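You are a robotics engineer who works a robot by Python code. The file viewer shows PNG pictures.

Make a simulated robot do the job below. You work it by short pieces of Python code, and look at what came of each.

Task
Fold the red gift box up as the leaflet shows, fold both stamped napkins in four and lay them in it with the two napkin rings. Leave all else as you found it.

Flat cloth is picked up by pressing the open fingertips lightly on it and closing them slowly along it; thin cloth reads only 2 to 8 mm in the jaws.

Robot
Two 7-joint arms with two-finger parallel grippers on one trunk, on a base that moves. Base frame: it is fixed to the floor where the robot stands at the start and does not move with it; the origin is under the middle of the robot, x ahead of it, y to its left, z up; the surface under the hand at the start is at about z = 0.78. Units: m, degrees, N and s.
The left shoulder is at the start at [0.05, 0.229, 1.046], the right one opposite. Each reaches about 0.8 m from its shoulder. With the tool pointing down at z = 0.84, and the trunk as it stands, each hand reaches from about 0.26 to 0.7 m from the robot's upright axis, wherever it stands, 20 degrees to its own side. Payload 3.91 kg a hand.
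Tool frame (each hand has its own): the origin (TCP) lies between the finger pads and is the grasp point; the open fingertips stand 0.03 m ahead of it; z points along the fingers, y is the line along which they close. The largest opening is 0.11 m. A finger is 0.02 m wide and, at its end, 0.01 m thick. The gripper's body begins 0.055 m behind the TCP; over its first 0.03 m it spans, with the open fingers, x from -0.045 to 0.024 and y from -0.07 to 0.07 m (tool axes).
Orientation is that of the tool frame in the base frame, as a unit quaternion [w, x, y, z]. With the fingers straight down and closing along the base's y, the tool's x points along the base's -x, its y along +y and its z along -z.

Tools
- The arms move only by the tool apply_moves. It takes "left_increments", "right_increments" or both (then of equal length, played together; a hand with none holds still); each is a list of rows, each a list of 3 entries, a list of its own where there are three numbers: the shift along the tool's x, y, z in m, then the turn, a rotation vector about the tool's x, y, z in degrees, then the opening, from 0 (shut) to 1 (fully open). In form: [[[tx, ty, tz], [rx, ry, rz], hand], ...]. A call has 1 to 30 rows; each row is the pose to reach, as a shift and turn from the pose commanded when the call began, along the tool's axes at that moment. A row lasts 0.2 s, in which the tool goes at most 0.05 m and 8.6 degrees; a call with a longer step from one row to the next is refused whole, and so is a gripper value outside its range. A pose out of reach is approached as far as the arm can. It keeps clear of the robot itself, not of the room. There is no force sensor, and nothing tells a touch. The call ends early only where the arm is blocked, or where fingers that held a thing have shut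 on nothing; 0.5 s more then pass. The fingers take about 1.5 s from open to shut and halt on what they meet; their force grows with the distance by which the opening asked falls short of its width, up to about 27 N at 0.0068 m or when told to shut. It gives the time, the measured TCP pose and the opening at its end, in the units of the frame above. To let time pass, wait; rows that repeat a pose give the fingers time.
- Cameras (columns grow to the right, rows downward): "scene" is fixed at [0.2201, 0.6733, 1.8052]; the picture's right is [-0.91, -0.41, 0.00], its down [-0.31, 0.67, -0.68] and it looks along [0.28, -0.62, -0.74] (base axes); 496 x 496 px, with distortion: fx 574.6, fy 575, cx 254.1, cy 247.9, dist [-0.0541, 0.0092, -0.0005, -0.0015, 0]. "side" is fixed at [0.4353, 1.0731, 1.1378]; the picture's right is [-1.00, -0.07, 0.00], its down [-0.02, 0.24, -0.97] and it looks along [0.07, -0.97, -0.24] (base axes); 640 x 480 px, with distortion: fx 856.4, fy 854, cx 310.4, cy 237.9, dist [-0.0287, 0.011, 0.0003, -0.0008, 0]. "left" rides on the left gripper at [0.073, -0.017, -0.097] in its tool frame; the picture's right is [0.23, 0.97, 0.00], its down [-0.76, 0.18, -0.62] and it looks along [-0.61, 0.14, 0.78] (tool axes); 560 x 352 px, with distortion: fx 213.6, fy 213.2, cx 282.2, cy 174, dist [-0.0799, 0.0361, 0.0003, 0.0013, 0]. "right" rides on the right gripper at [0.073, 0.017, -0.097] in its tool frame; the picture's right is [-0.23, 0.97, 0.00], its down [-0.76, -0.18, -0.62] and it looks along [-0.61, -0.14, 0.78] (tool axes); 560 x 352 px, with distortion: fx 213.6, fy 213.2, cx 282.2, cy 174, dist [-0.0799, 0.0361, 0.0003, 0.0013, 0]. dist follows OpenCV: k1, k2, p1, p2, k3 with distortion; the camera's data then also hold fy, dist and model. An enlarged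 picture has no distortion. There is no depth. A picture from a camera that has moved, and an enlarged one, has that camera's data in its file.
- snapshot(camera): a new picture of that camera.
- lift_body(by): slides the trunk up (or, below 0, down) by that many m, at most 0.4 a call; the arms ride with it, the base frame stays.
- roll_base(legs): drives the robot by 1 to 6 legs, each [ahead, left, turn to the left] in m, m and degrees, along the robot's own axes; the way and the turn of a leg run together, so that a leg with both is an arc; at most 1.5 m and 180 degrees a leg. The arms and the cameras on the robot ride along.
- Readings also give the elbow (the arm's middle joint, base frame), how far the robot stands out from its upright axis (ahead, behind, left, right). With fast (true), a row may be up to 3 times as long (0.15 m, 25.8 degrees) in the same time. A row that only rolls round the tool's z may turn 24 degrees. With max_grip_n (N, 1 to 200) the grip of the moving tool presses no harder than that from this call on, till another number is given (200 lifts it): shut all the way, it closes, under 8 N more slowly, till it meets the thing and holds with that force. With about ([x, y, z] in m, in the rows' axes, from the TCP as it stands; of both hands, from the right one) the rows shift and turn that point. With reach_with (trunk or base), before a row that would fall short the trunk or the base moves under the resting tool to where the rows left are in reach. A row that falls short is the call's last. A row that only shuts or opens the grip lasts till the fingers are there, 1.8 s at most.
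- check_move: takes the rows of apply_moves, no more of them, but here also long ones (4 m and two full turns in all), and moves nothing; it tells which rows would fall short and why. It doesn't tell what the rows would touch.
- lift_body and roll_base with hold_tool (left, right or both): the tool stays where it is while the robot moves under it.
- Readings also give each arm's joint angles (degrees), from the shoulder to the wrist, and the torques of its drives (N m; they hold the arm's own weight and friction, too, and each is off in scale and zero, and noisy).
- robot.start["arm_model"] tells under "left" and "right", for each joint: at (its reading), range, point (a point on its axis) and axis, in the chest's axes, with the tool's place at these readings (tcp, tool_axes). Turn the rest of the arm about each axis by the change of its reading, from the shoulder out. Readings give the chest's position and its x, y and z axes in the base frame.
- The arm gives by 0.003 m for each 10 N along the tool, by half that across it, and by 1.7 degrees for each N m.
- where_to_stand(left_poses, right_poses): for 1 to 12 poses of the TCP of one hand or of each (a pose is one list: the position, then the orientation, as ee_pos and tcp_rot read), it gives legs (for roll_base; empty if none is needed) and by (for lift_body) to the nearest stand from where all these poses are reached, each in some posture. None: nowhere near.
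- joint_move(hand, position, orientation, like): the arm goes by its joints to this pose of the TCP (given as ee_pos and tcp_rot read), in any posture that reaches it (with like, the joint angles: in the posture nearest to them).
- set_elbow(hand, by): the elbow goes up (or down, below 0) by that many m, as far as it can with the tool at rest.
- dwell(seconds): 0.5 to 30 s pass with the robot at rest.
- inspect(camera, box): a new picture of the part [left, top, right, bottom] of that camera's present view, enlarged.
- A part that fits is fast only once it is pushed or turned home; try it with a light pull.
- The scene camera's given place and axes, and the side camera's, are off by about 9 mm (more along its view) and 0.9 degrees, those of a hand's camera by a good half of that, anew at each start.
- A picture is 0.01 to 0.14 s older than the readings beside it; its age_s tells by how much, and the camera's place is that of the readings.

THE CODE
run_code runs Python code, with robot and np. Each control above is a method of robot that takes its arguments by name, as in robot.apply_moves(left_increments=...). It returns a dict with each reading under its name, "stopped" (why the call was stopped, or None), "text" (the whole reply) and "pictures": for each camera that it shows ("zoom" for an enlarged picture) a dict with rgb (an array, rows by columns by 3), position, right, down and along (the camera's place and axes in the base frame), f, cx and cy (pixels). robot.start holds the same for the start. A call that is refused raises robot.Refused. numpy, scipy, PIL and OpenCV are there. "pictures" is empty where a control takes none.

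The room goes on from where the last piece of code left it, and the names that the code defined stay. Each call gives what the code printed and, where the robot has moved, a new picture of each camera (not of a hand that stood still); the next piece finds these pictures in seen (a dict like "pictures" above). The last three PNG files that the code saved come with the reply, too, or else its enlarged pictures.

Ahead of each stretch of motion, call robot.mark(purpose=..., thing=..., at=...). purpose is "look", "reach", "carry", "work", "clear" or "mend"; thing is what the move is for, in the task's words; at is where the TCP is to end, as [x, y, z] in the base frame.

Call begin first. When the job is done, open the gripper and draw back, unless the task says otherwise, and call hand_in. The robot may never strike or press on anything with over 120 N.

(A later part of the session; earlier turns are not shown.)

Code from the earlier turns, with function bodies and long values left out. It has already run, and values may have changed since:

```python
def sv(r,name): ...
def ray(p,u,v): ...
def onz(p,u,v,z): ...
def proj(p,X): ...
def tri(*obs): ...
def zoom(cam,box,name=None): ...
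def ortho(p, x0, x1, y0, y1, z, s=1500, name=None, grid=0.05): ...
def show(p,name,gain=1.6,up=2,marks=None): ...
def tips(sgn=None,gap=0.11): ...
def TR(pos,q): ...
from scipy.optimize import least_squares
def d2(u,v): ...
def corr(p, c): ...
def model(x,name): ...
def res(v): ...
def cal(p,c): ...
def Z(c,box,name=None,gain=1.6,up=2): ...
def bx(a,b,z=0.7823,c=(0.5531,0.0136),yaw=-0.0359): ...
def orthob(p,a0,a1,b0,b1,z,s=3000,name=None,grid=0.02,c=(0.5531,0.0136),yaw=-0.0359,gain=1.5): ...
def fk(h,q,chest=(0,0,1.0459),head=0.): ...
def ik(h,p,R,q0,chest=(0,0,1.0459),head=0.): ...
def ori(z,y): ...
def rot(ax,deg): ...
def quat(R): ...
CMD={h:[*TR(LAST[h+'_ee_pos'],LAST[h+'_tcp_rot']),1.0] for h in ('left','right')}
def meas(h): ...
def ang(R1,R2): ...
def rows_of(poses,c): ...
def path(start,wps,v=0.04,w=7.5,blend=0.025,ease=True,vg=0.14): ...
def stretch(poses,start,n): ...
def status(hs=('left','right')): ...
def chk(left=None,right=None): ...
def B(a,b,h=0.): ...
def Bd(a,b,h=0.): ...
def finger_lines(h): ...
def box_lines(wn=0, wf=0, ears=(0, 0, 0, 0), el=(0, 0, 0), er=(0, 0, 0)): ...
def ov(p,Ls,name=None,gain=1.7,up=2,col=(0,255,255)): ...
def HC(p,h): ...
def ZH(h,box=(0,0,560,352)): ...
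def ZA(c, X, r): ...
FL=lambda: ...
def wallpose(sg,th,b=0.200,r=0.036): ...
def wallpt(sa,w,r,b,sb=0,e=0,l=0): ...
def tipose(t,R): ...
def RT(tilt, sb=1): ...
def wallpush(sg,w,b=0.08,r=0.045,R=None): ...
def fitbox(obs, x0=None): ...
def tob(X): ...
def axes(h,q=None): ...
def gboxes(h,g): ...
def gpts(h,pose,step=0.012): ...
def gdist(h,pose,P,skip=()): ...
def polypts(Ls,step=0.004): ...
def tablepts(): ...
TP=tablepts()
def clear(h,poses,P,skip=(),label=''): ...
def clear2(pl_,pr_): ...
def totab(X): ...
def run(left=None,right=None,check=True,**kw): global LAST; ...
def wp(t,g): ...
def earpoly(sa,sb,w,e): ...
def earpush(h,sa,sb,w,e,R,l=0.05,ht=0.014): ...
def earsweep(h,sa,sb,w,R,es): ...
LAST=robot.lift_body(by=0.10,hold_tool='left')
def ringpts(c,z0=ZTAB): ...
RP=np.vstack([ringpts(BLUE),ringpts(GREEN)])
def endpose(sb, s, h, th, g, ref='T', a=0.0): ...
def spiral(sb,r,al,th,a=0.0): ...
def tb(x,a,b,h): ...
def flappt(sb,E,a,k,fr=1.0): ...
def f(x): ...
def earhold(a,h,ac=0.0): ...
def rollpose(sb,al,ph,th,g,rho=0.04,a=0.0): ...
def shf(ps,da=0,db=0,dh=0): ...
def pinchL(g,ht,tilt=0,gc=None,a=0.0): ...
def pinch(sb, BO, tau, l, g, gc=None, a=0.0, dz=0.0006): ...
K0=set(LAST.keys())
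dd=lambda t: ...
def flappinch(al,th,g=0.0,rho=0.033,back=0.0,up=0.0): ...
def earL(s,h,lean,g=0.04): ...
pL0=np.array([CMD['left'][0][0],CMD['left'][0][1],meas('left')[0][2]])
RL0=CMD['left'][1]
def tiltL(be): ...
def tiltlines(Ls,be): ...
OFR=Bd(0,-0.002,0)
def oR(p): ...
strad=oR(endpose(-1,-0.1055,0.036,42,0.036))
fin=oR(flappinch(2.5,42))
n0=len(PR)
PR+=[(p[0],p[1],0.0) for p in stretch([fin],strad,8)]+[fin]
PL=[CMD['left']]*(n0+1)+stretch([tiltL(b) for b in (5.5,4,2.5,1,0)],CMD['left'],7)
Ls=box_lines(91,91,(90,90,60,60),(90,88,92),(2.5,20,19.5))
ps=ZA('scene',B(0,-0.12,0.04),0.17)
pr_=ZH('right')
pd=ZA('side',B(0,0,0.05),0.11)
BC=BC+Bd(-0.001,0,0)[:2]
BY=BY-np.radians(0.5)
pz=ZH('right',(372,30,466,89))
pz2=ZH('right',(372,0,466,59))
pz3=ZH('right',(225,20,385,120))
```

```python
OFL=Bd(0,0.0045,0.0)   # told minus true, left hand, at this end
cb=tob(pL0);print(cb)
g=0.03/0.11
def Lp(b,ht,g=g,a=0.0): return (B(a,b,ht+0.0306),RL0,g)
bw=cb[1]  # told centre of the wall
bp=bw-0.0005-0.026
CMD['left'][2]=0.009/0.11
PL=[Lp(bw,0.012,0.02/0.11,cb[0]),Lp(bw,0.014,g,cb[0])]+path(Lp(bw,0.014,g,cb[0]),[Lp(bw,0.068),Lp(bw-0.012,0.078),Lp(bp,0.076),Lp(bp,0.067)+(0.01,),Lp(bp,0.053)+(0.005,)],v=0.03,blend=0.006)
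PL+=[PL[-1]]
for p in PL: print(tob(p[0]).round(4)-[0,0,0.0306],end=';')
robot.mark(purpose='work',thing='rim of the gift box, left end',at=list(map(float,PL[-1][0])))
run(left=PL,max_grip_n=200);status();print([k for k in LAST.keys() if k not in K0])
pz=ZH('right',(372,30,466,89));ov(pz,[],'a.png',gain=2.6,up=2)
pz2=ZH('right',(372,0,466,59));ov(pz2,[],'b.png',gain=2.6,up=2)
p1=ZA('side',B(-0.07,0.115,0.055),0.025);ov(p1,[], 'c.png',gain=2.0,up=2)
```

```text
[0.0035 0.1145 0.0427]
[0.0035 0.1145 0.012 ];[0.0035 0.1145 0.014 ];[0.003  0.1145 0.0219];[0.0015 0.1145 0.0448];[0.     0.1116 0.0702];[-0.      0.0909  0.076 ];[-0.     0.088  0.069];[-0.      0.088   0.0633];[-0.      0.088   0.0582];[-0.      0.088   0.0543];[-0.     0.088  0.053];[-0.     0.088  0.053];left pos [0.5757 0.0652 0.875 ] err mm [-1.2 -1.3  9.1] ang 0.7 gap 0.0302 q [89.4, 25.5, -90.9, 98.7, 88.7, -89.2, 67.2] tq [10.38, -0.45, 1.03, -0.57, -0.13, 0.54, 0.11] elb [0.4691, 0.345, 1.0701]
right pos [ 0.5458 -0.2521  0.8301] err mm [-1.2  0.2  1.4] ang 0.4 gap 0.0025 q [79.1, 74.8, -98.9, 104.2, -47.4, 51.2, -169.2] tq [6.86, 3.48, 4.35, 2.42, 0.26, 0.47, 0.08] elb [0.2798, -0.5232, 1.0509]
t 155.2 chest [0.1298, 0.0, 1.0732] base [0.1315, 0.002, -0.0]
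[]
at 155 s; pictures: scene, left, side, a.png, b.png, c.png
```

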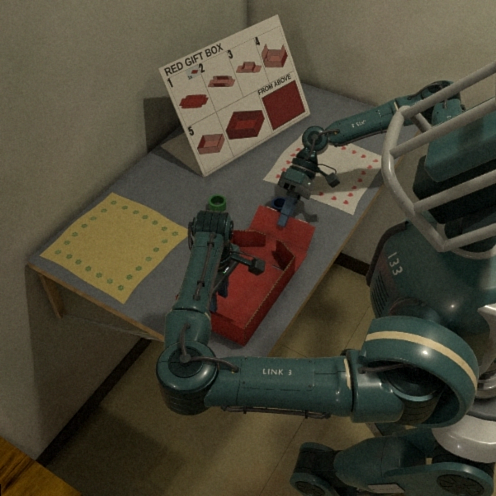

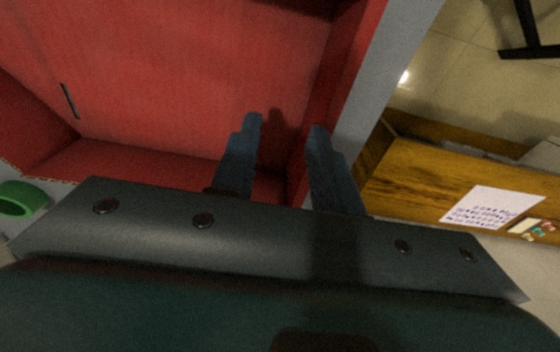

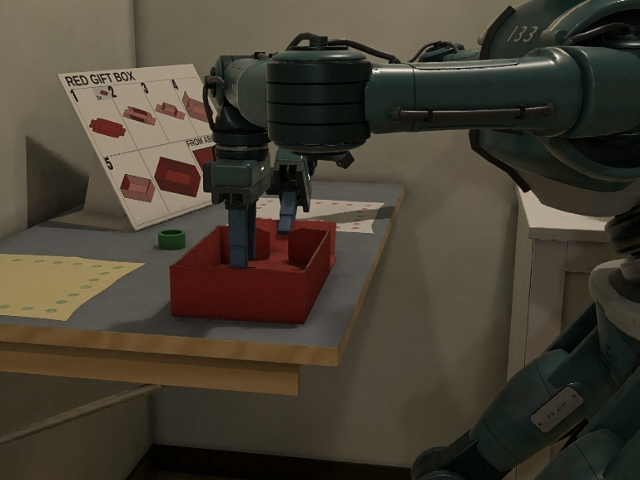

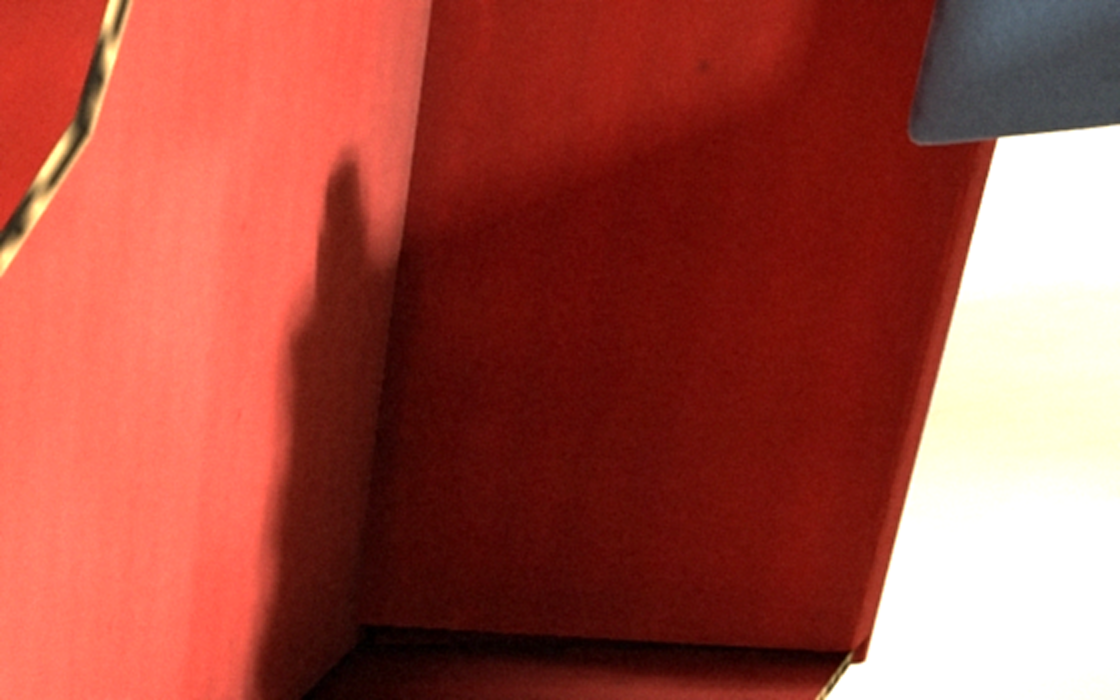

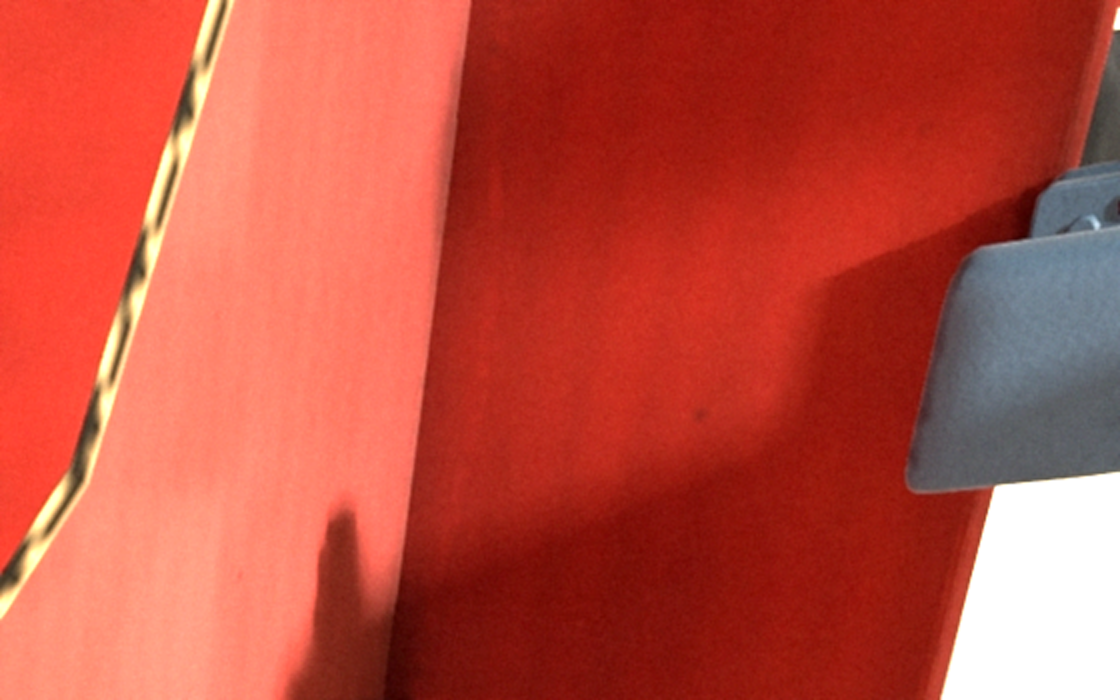

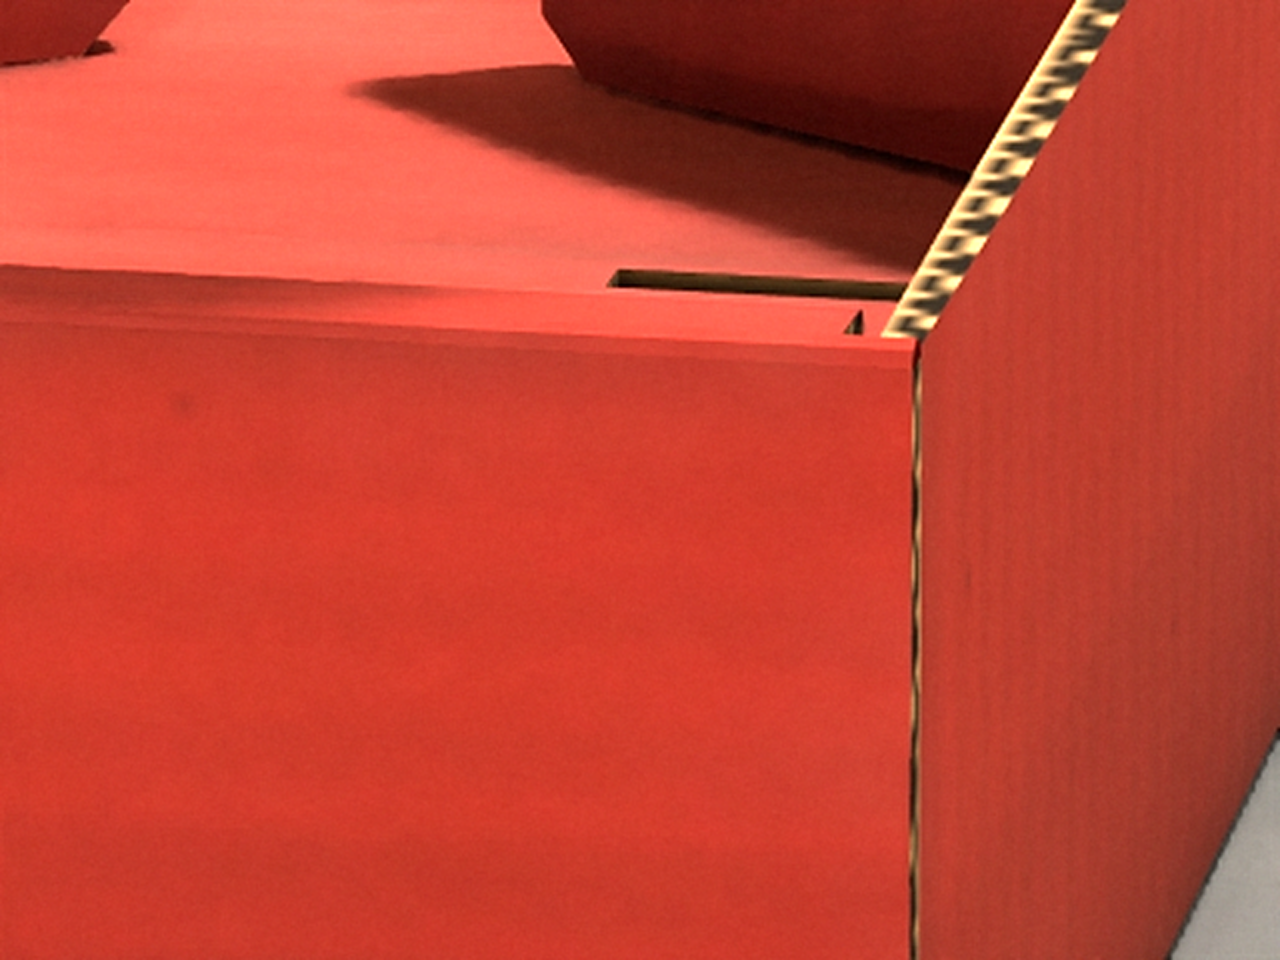

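```python
g=0.04
p0=CMD['left'][0]
w=[(p0+np.array([0,0,0.016]),RL0,None,0.012),(B(0,0.06,0.095+0.03),rot((0,0,1),-14)@RL0,0.034/0.11),earL(-0.040,0.085,20),earL(-0.052,0.062,20),earL(-0.052,0.03,20)+(0.02,),earL(-0.015,0.012,14)+(0.018,),earL(0.0165,0.006,9)+(0.012,),earL(0.0165,0.0005,9)+(0.004,)]
PL=path(CMD['left'],w,w=8,blend=0.012)
for i,p in enumerate(PL): print(i,tob(p[0]+0.03*p[1][:,2]).round(3),round(ang(p[1],RL0)),end='; ')
print();clear2(PL,[CMD['right']]);chk(left=PL)
robot.mark(purpose='work',thing='right ears of the gift box',at=list(map(float,PL[-1][0])))
run(left=PL);status()
Ls=box_lines(91,91,(90,90,120,120),(90,88,92),(2.5,20,19.5))
ps=ZA('scene',B(0,-0.1,0.04),0.17);ov(ps,Ls+FL(),'a.png',gain=1.7,up=2)
pr_=ZH('right');ov(pr_,Ls,'b.png',gain=1.8,up=2)
pd=ZA('side',B(0,0,0.05),0.11);ov(pd,[],'c.png',gain=1.7,up=2)
```

```text
0 [-0.     0.088  0.057] 0; 1 [-0.     0.086  0.069] 0; 2 [-0.     0.074  0.082] 7; 3 [0.    0.058 0.093] 15; 4 [0.001 0.037 0.094] 22; 5 [0.001 0.015 0.093] 30; 6 [ 0.002 -0.006  0.092] 38; 7 [ 0.002 -0.027  0.091] 46; 8 [ 0.002 -0.049  0.09 ] 54; 9 [ 0.002 -0.07   0.089] 61; 10 [ 0.001 -0.092  0.088] 69; 11 [ 0.001 -0.113  0.087] 77; 12 [ 0.001 -0.134  0.086] 85; 13 [-0.    -0.156  0.078] 92; 14 [ 0.    -0.165  0.054] 92; 15 [-0.    -0.164  0.035] 92; 16 [-0.    -0.151  0.023] 91; 17 [ 0.    -0.135  0.015] 91; 18 [ 0.    -0.12   0.011] 91; 19 [-0.    -0.107  0.008] 90; 20 [ 0.    -0.098  0.005] 90; 21 [-0.    -0.097  0.002] 90; 22 [-0.    -0.097  0.   ] 90; 
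hands: min 29.8 mm ('tip+', 15, array([ 0.013, -0.202,  0.034]))
23 rows: every row is in reach
left pos [ 0.5582 -0.1126  0.814 ] err mm [-0.2 -0.3  1.6] ang 0.4 gap 0.0403 q [81.6, -0.3, -93.4, 78.8, 84.8, -76.2, -16.8] tq [18.6, -0.35, 6.6, 0.91, 0.09, 0.11, 0.11] elb [0.487, 0.208, 1.029]
right pos [ 0.5461 -0.252   0.8297] err mm [-0.9  0.3  1. ] ang 0.2 gap 0.0025 q [78.4, 74.7, -98.5, 104.2, -47.5, 51.1, -169.4] tq [8.28, 3.74, 4.74, 2.26, 0.18, 0.12, 0.18] elb [0.28, -0.5231, 1.053]
t 160.3 chest [0.1306, 0.0001, 1.0758] base [0.1315, 0.002, -0.0]
at 160 s; pictures: scene, left, side, a.png, b.png, c.png
```

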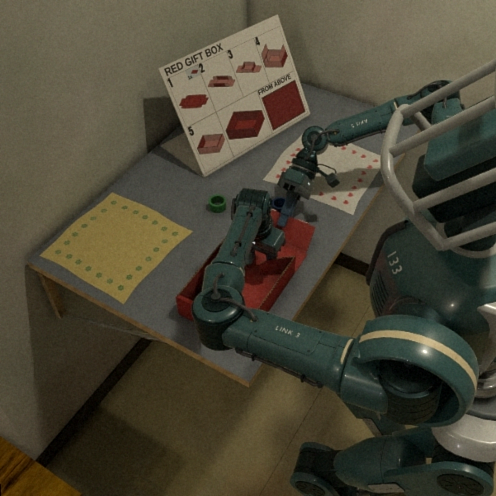

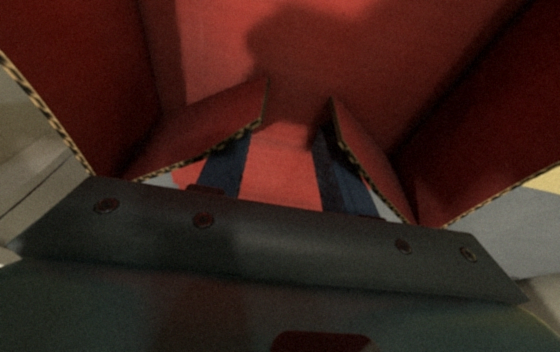

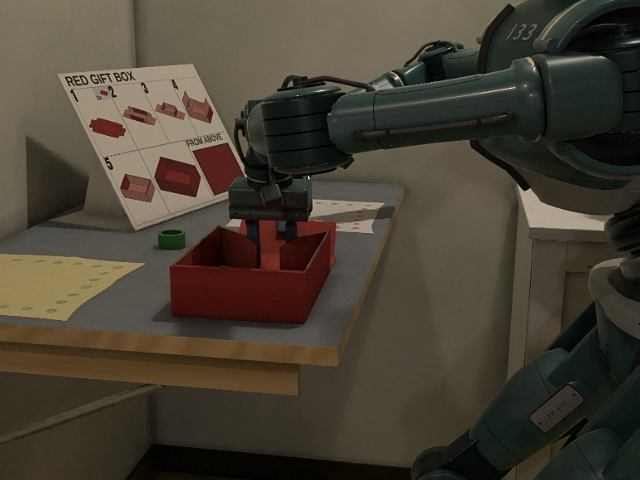

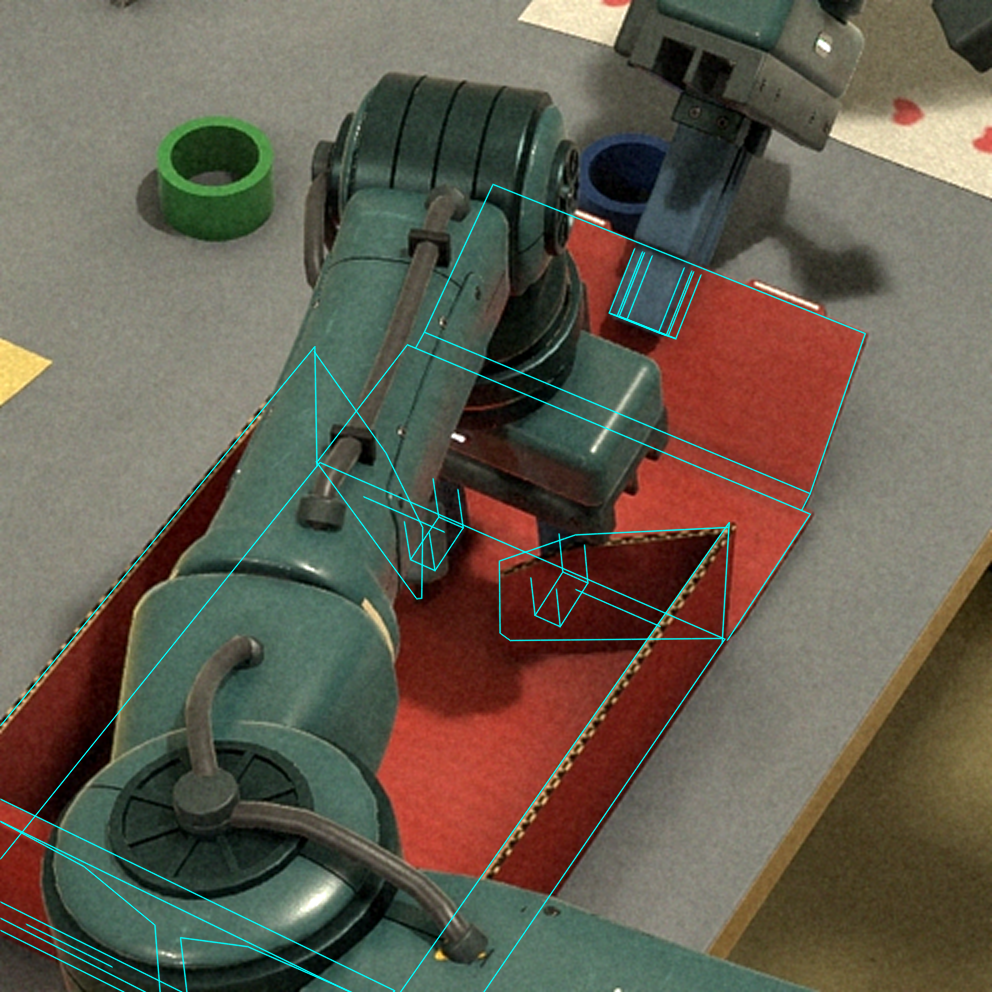

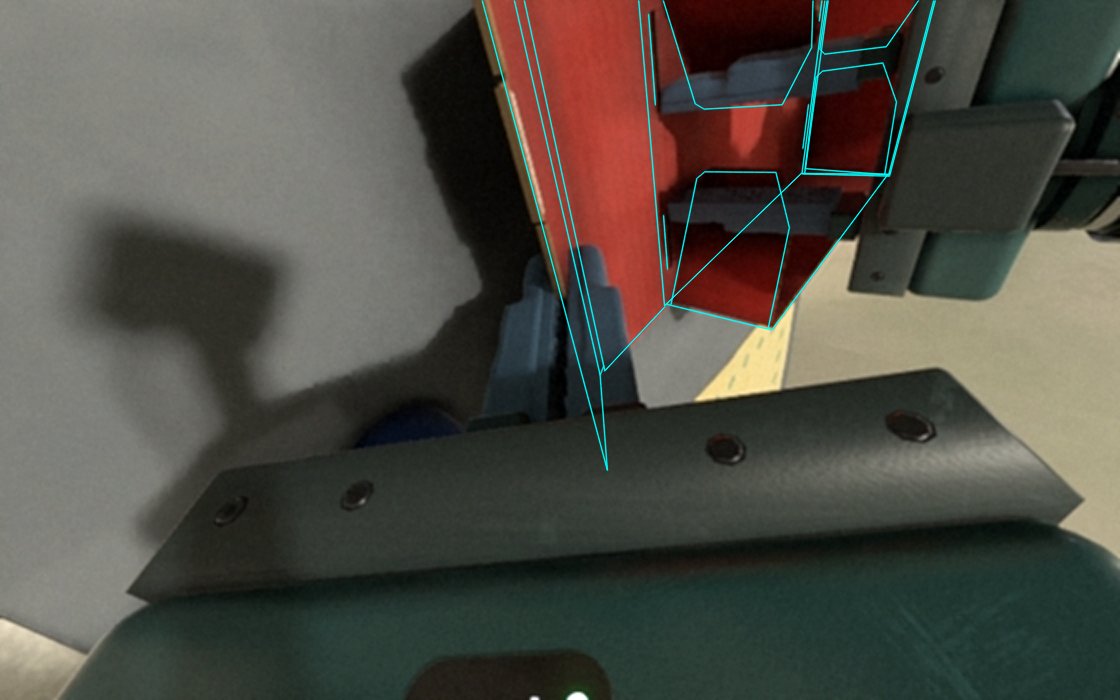

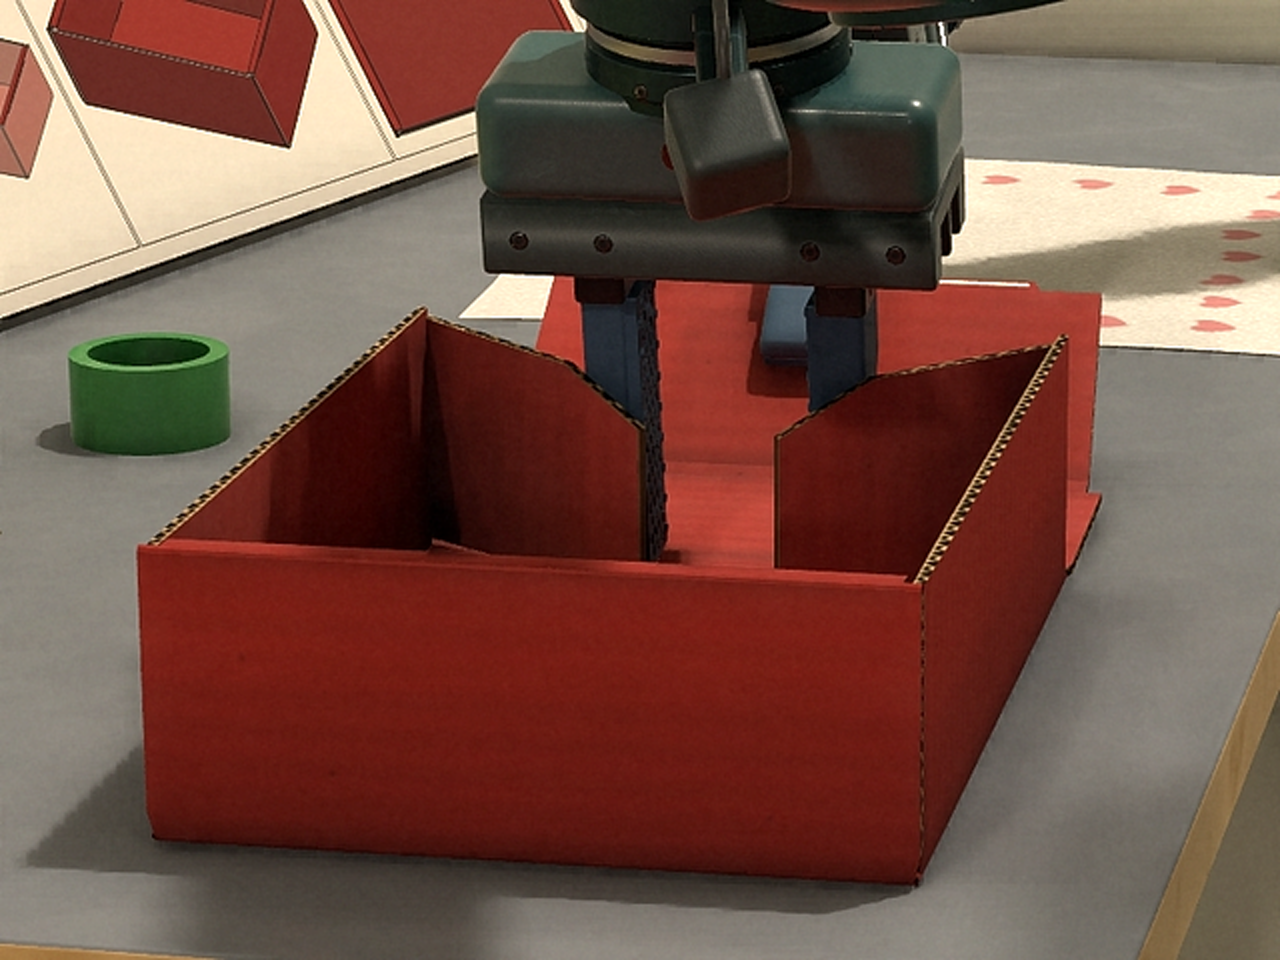

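```python
CMD['right'][2]=0.0
als=np.linspace(2.5,60,13)[1:]
wps=[oR(flappinch(a_,42+(a_-2.5)/57.5*20)) for a_ in als]
wps=[(w_[0]+Bd(0.001,0,0),w_[1],0.0,0.011) for w_ in wps]
PR=path(CMD['right'],wps,blend=0.001)
PL=[earL(0.0165,-0.0015,9)]
clear2(PL,PR);print(len(PR))
robot.mark(purpose='work',thing='right end wall of the gift box',at=list(map(float,PR[-1][0])))
run(left=PL,right=PR);status()
Ls=box_lines(91,91,(90,90,120,120),(90,88,92),(60,1,1))
ps=ZA('scene',B(0,-0.1,0.04),0.17);ov(ps,Ls+FL(),'a.png',gain=1.7,up=2)
pr_=ZH('right');ov(pr_,Ls,'b.png',gain=1.8,up=2)
```

```text
hands: min 27.4 mm ('wrist', 9, array([-0.023, -0.144,  0.197]))
10
left pos [ 0.5579 -0.1125  0.8138] err mm [-0.5 -0.2  3.4] ang 0.5 gap 0.0403 q [81.4, -0.3, -93.5, 78.8, 84.7, -76.0, -16.9] tq [16.27, -0.44, 5.07, 0.1, -0.18, 0.22, 0.06] elb [0.4869, 0.2081, 1.0301]
right pos [ 0.5501 -0.2003  0.8988] err mm [-0.3 -0.2  0.5] ang 0.6 gap 0.0025 q [96.6, 64.8, -99.9, 114.2, -71.8, 63.2, -129.4] tq [10.66, -0.69, 6.59, 2.1, 0.92, -0.62, 0.13] elb [0.3309, -0.5011, 1.091]
t 162.8 chest [0.1308, 0.0001, 1.0774] base [0.1315, 0.002, -0.0]
at 163 s; pictures: scene, right, side, a.png, b.png
```

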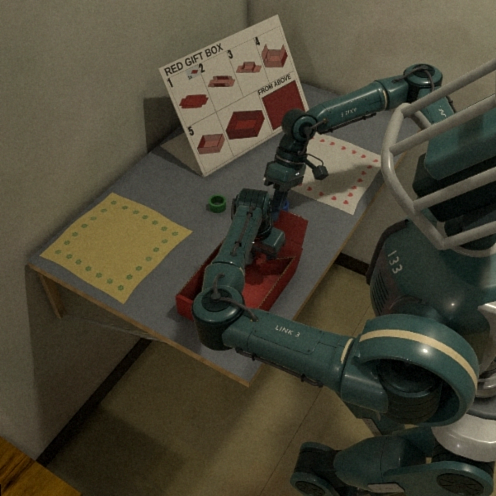

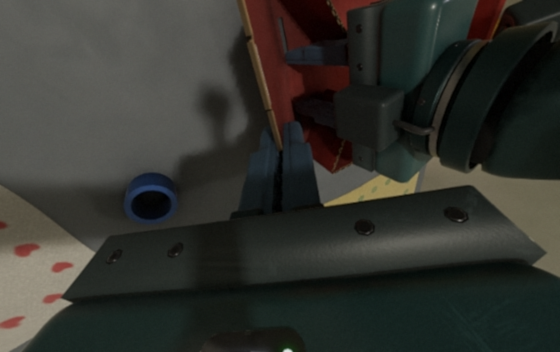

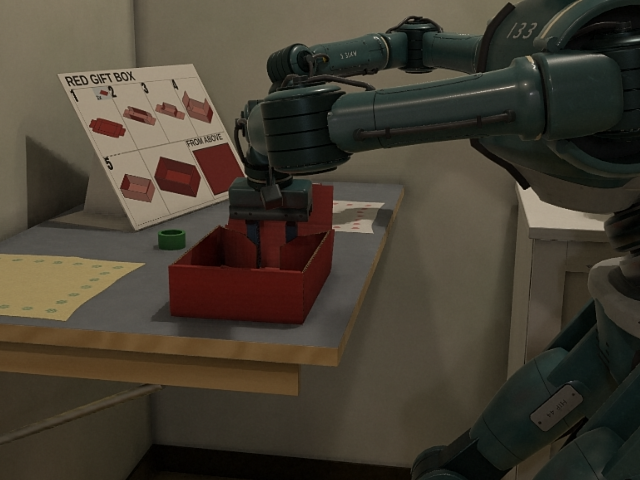

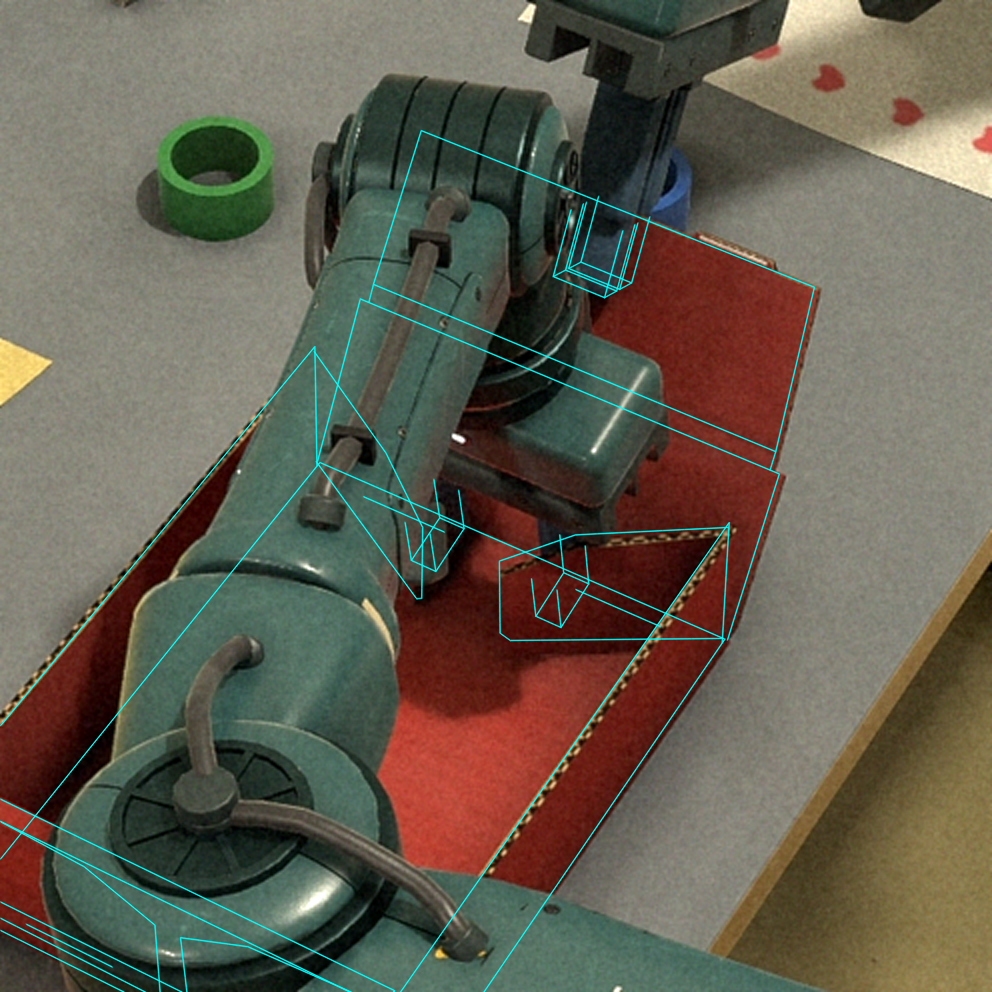

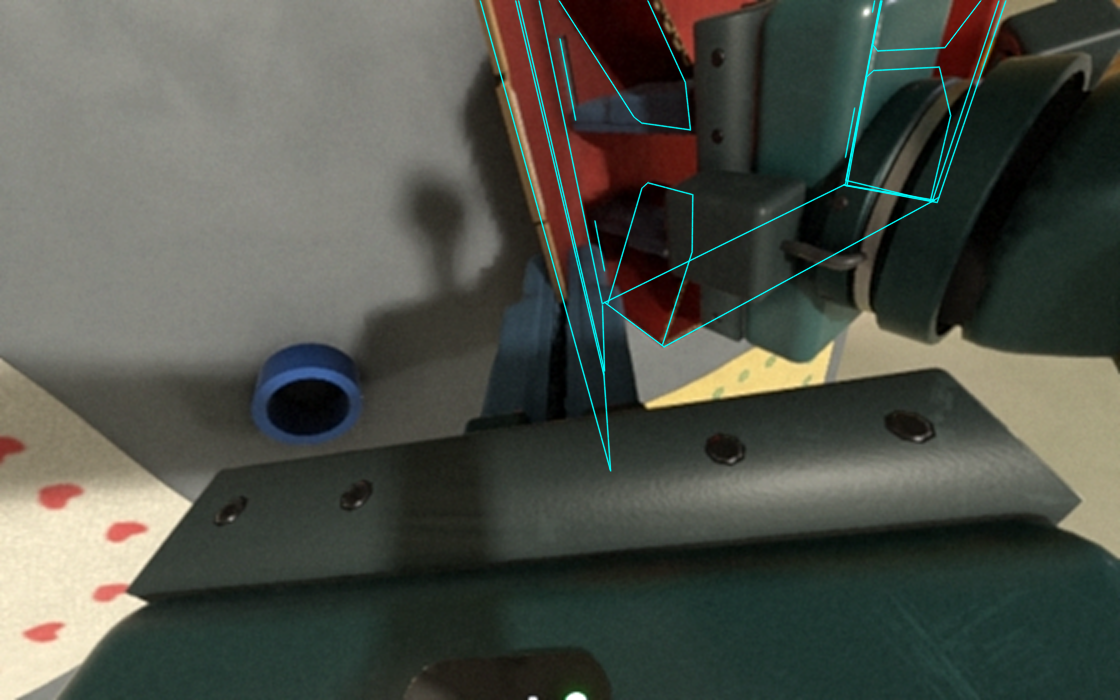

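```python
CMD['right'][2]=0.003/0.11
def polar(r,an,th,g):
    P=r*dd(an);return oR(endpose(-1,P[0],P[1],th,g))
w=[oR(flappinch(57,60,0.016,back=0.002))+(0.004,),oR(flappinch(52,55,0.02,back=0.022))+(0.015,),polar(0.152,49,49,0.02)+(0.02,),polar(0.156,40,40,0.022)+(0.02,)]
PR=path(CMD['right'],w,w=6,blend=0.008,vg=0.08)
for i,p in enumerate(PR): print(i,tob(p[0]+0.03*p[1][:,2]).round(3),round(p[2]*.11,3),end='; ')
print();clear2([CMD['left']],PR);clear('right',PR,RP,label='rings');chk(right=PR)
robot.mark(purpose='reach',thing='right end wall of the gift box',at=list(map(float,PR[-1][0])))
run(right=PR,max_grip_n=200);status()
Ls=box_lines(91,91,(90,90,120,120),(90,88,92),(35,5,5))
ps=ZA('scene',B(0,-0.1,0.04),0.17);ov(ps,Ls+FL(),'a.png',gain=1.7,up=2)
pr_=ZH('right');ov(pr_,Ls,'b.png',gain=1.8,up=2)
```

```text
0 [ 0.001 -0.167  0.089] 0.006; 1 [ 0.    -0.17   0.089] 0.013; 2 [ 0.    -0.178  0.093] 0.017; 3 [ 0.   -0.19  0.1 ] 0.02; 4 [ 0.    -0.205  0.109] 0.02; 5 [ 0.    -0.219  0.111] 0.02; 6 [ 0.    -0.23   0.103] 0.022; 7 [ 0.    -0.235  0.1  ] 0.022; 
hands: min 27.9 mm ('side', 0, array([ 0.011, -0.155,  0.096]))
rings min 67.2 mm row 7 / 8 tip- at [ 0.031 -0.265  0.022]
8 rows: every row is in reach
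left pos [ 0.5579 -0.1125  0.8138] err mm [-0.5 -0.2  3.4] ang 0.4 gap 0.0403 q [81.4, -0.2, -93.5, 78.8, 84.7, -76.0, -16.9] tq [16.55, -0.72, 5.11, 0.08, -0.16, 0.06, 0.06] elb [0.4869, 0.2081, 1.0301]
right pos [ 0.541  -0.2769  0.9028] err mm [-0.4  0.2  0.9] ang 0.3 gap 0.022 q [86.0, 80.7, -95.1, 105.9, -44.7, 60.8, -165.5] tq [7.77, 1.68, 5.63, 1.34, 0.6, -0.08, 0.16] elb [0.251, -0.531, 1.071]
t 164.7 chest [0.1307, 0.0002, 1.0774] base [0.1315, 0.002, -0.0]
at 165 s; pictures: scene, right, side, a.png, b.png
```

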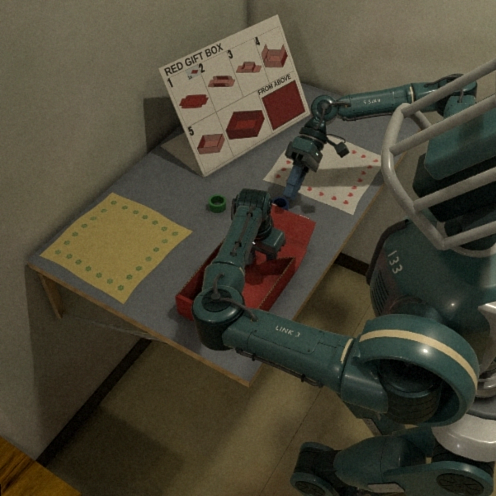

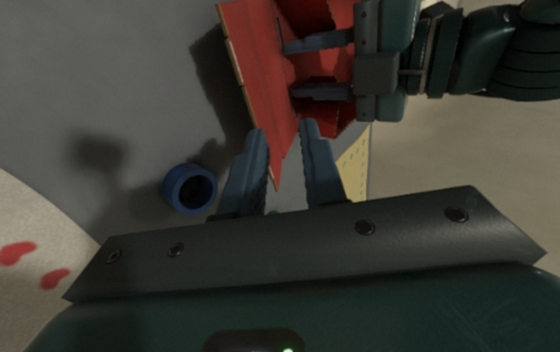

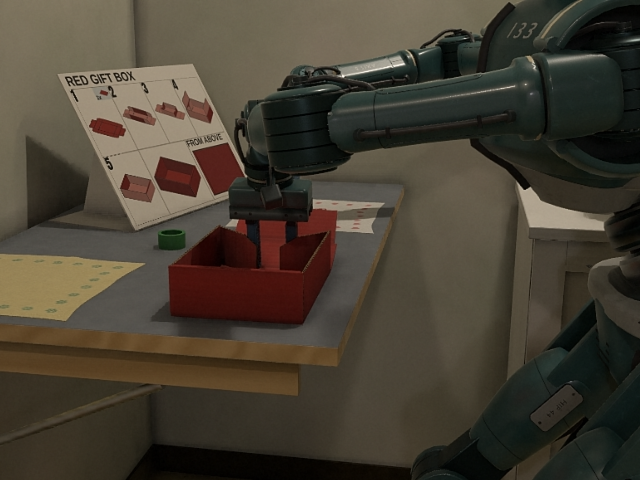

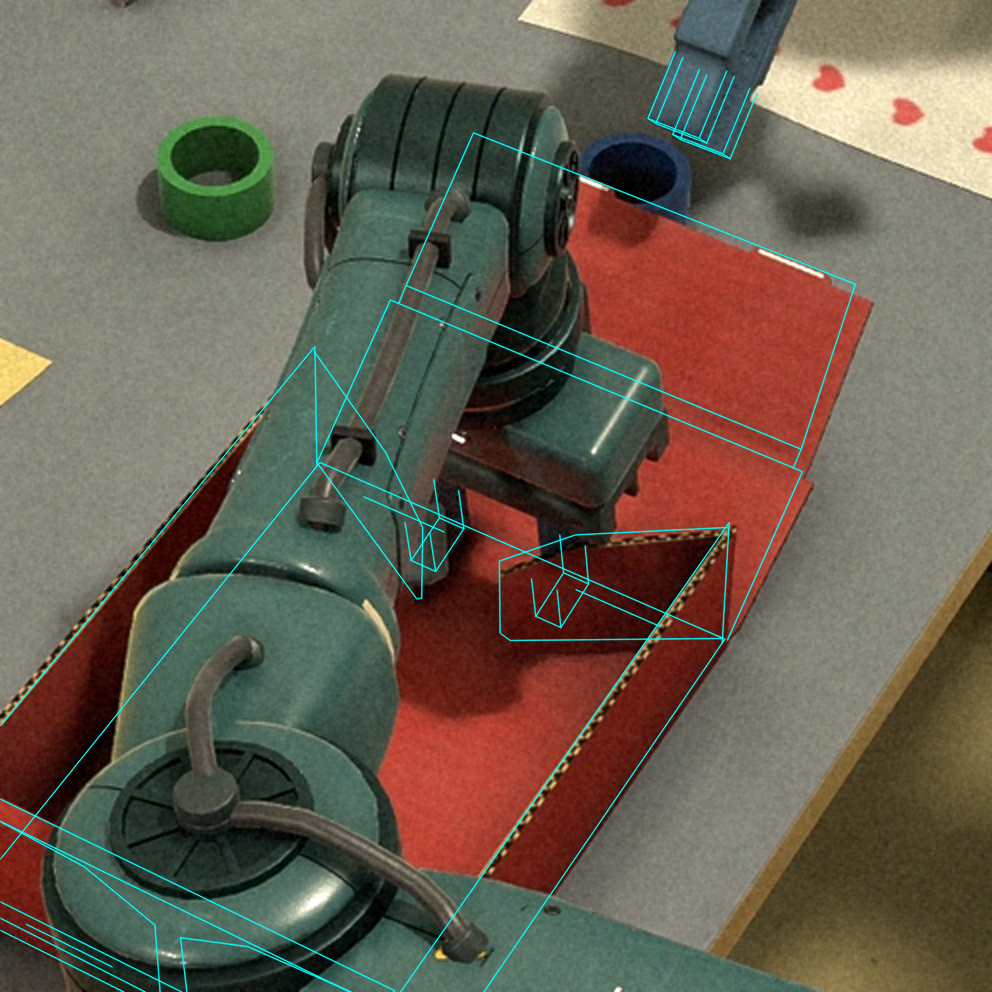

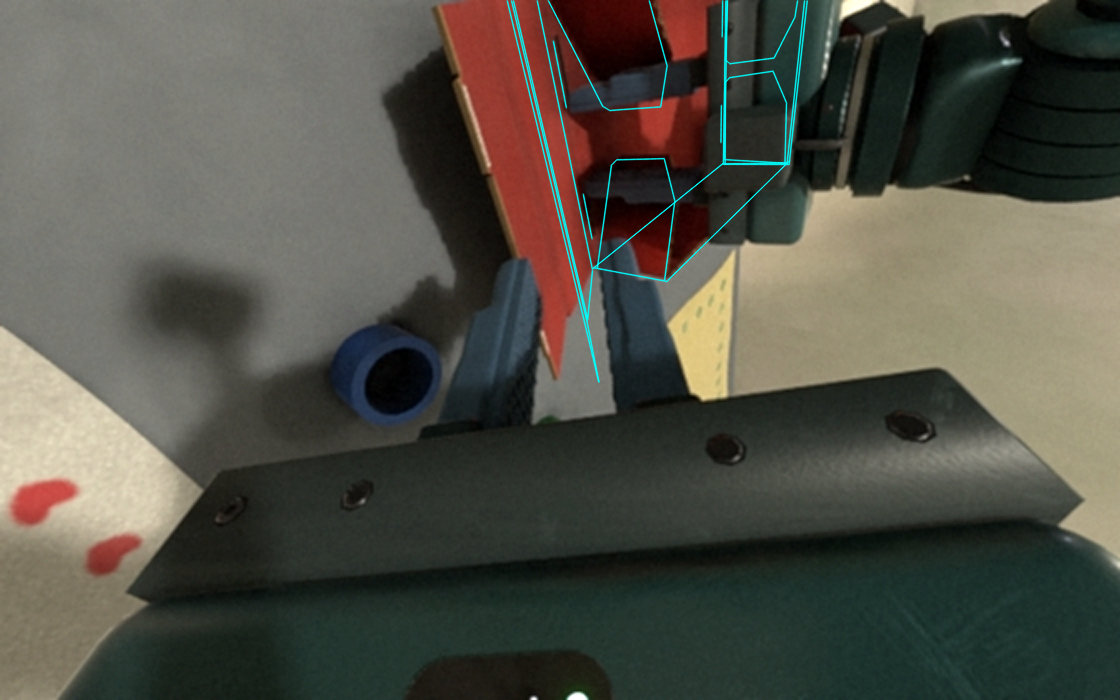

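```python
def fp(al,ph,a,rho=None,off=0.0):
    P=np.array([0,-0.0012])+0.064*dd(al)
    if rho is not None: P=P+0.007*dd(al+ph/2)+rho*dd(al+ph)
    return B(a,-0.113+P[0],P[1])
obs=[(pr_,-0.076,0.06,440,6),(pr_,0.076,0.06,558,376),(pr_,0.083,None,572,314),(ps,-0.076,0.06,873,303),(ps,-0.083,None,812,484)]
def f(x): return np.concatenate([(proj(p,fp(x[0],x[1],a,r)+Bd(x[2],0,0))[0]-d2(u,w))*((fp(x[0],x[1],a,r)-p['position'])@p['along'])/p['f']*1000 for p,a,r,u,w in obs])
s=least_squares(f,[26,7,0]);print(s.x,s.fun.round(1))
al0,ph0=s.x[:2]
strad=oR(flappinch(al0,al0+ph0,0.026,rho=0.034));strad=(tipose(strad[0]+0.03*strad[1][:,2],RT(90-42,-1))[0],RT(48,-1),0.026/0.11)
hold=oR(flappinch(al0,58,0.0,rho=0.034))
for nm,pl in (('now',CMD['left']),('mid',earL(-0.005,0.014,15)),('out',earL(-0.029,0.024,21)),('up',earL(-0.02,0.075,21))):
    print(nm,end=' ');clear2([pl],[hold])
anc=earL(0.153,0.001,20,0.03)
for k in [(89.5,100,72,0.0515,0.04),(89.5,125,90,0.0425,0.04),(89.5,140,96,0.045,0.05)]:
    print(k,end=' ');clear2([anc],[rollpose(-1,*k)[0]])
```

```text
[26.9629  9.4193 -0.0031] [-0.9 -1.3  0.5  2.1 -0.4  1.   0.1 -0.9  0.8 -0.4]
now hands: min 64.3 mm ('wrist', 0, array([ 0.024, -0.18 ,  0.17 ]))
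mid hands: min 55.7 mm ('side', 0, array([ 0.012, -0.18 ,  0.17 ]))
out hands: min 43.0 mm ('side', 0, array([ 0.012, -0.18 ,  0.17 ]))
up hands: min 38.0 mm ('side', 0, array([ 0.012, -0.18 ,  0.17 ]))
(89.5, 100, 72, 0.0515, 0.04) hands: min 87.7 mm ('side', 0, array([ 0.011, -0.059,  0.094]))
(89.5, 125, 90, 0.0425, 0.04) hands: min 59.6 mm ('side', 0, array([ 0.   , -0.025,  0.128]))
(89.5, 140, 96, 0.045, 0.05) hands: min 46.4 mm ('side', 0, array([-0.012, -0.018,  0.107]))
at 165 s; pictures: none, as the robot has not moved
```

```python
hold=oR(flappinch(al0-1,62,0.0,rho=0.034))
PR=path(CMD['right'],[oR(flappinch(al0,40,0.024,rho=0.034,back=0.036))+(0.02,),strad+(0.018,)],blend=0.008)
PR+=[(p[0],p[1],0.0) for p in stretch([hold],strad,5)]+[hold]
n=len(PR)
wl=[earL(0.0165,0.002,9)+(0.004,),earL(0.006,0.007,11)+(0.008,),earL(-0.010,0.016,15)+(0.01,),earL(-0.028,0.026,21)+(0.01,)]
PL=[CMD['left']]*n+path(CMD['left'],wl,blend=0.003,w=4)
print(n,len(PL));clear2(PL,PR)
robot.mark(purpose='work',thing='right ears and end wall of the gift box',at=list(map(float,PR[-1][0])))
run(left=PL,right=PR,max_grip_n=200);status()
Ls=box_lines(91,91,(90,90,85,85),(90,88,92),(26,18,18))
ps=ZA('scene',B(0,-0.1,0.04),0.17);ov(ps,Ls+FL(),'a.png',gain=1.7,up=2)
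pl_=ZH('left');ov(pl_,Ls,'b.png',gain=2.0,up=2)
pd=ZA('side',B(0,0,0.05),0.11);ov(pd,[],'c.png',gain=1.7,up=2)
```

```text
11 19
hands: min 34.3 mm ('side', 18, array([ 0.   , -0.171,  0.169]))
left pos [ 0.5541 -0.1509  0.8371] err mm [-0.4 -0.3  0.8] ang 0.2 gap 0.0403 q [79.2, -0.3, -88.0, 79.1, 85.5, -69.8, -18.0] tq [18.9, -0.92, 8.09, 0.99, 0.19, 0.4, 0.04] elb [0.485, 0.2079, 1.0179]
right pos [ 0.5461 -0.2274  0.8715] err mm [-0.4  0.1  1. ] ang 0.4 gap 0.0022 q [95.6, 68.6, -103.6, 113.2, -71.0, 60.9, -136.1] tq [9.54, 0.68, 5.33, 1.11, 0.05, -0.18, 0.08] elb [0.3131, -0.51, 1.084]
t 168.8 chest [0.1309, 0.0001, 1.0757] base [0.1315, 0.002, -0.0]
at 169 s; pictures: scene, right, left, side, a.png, b.png, c.png
```

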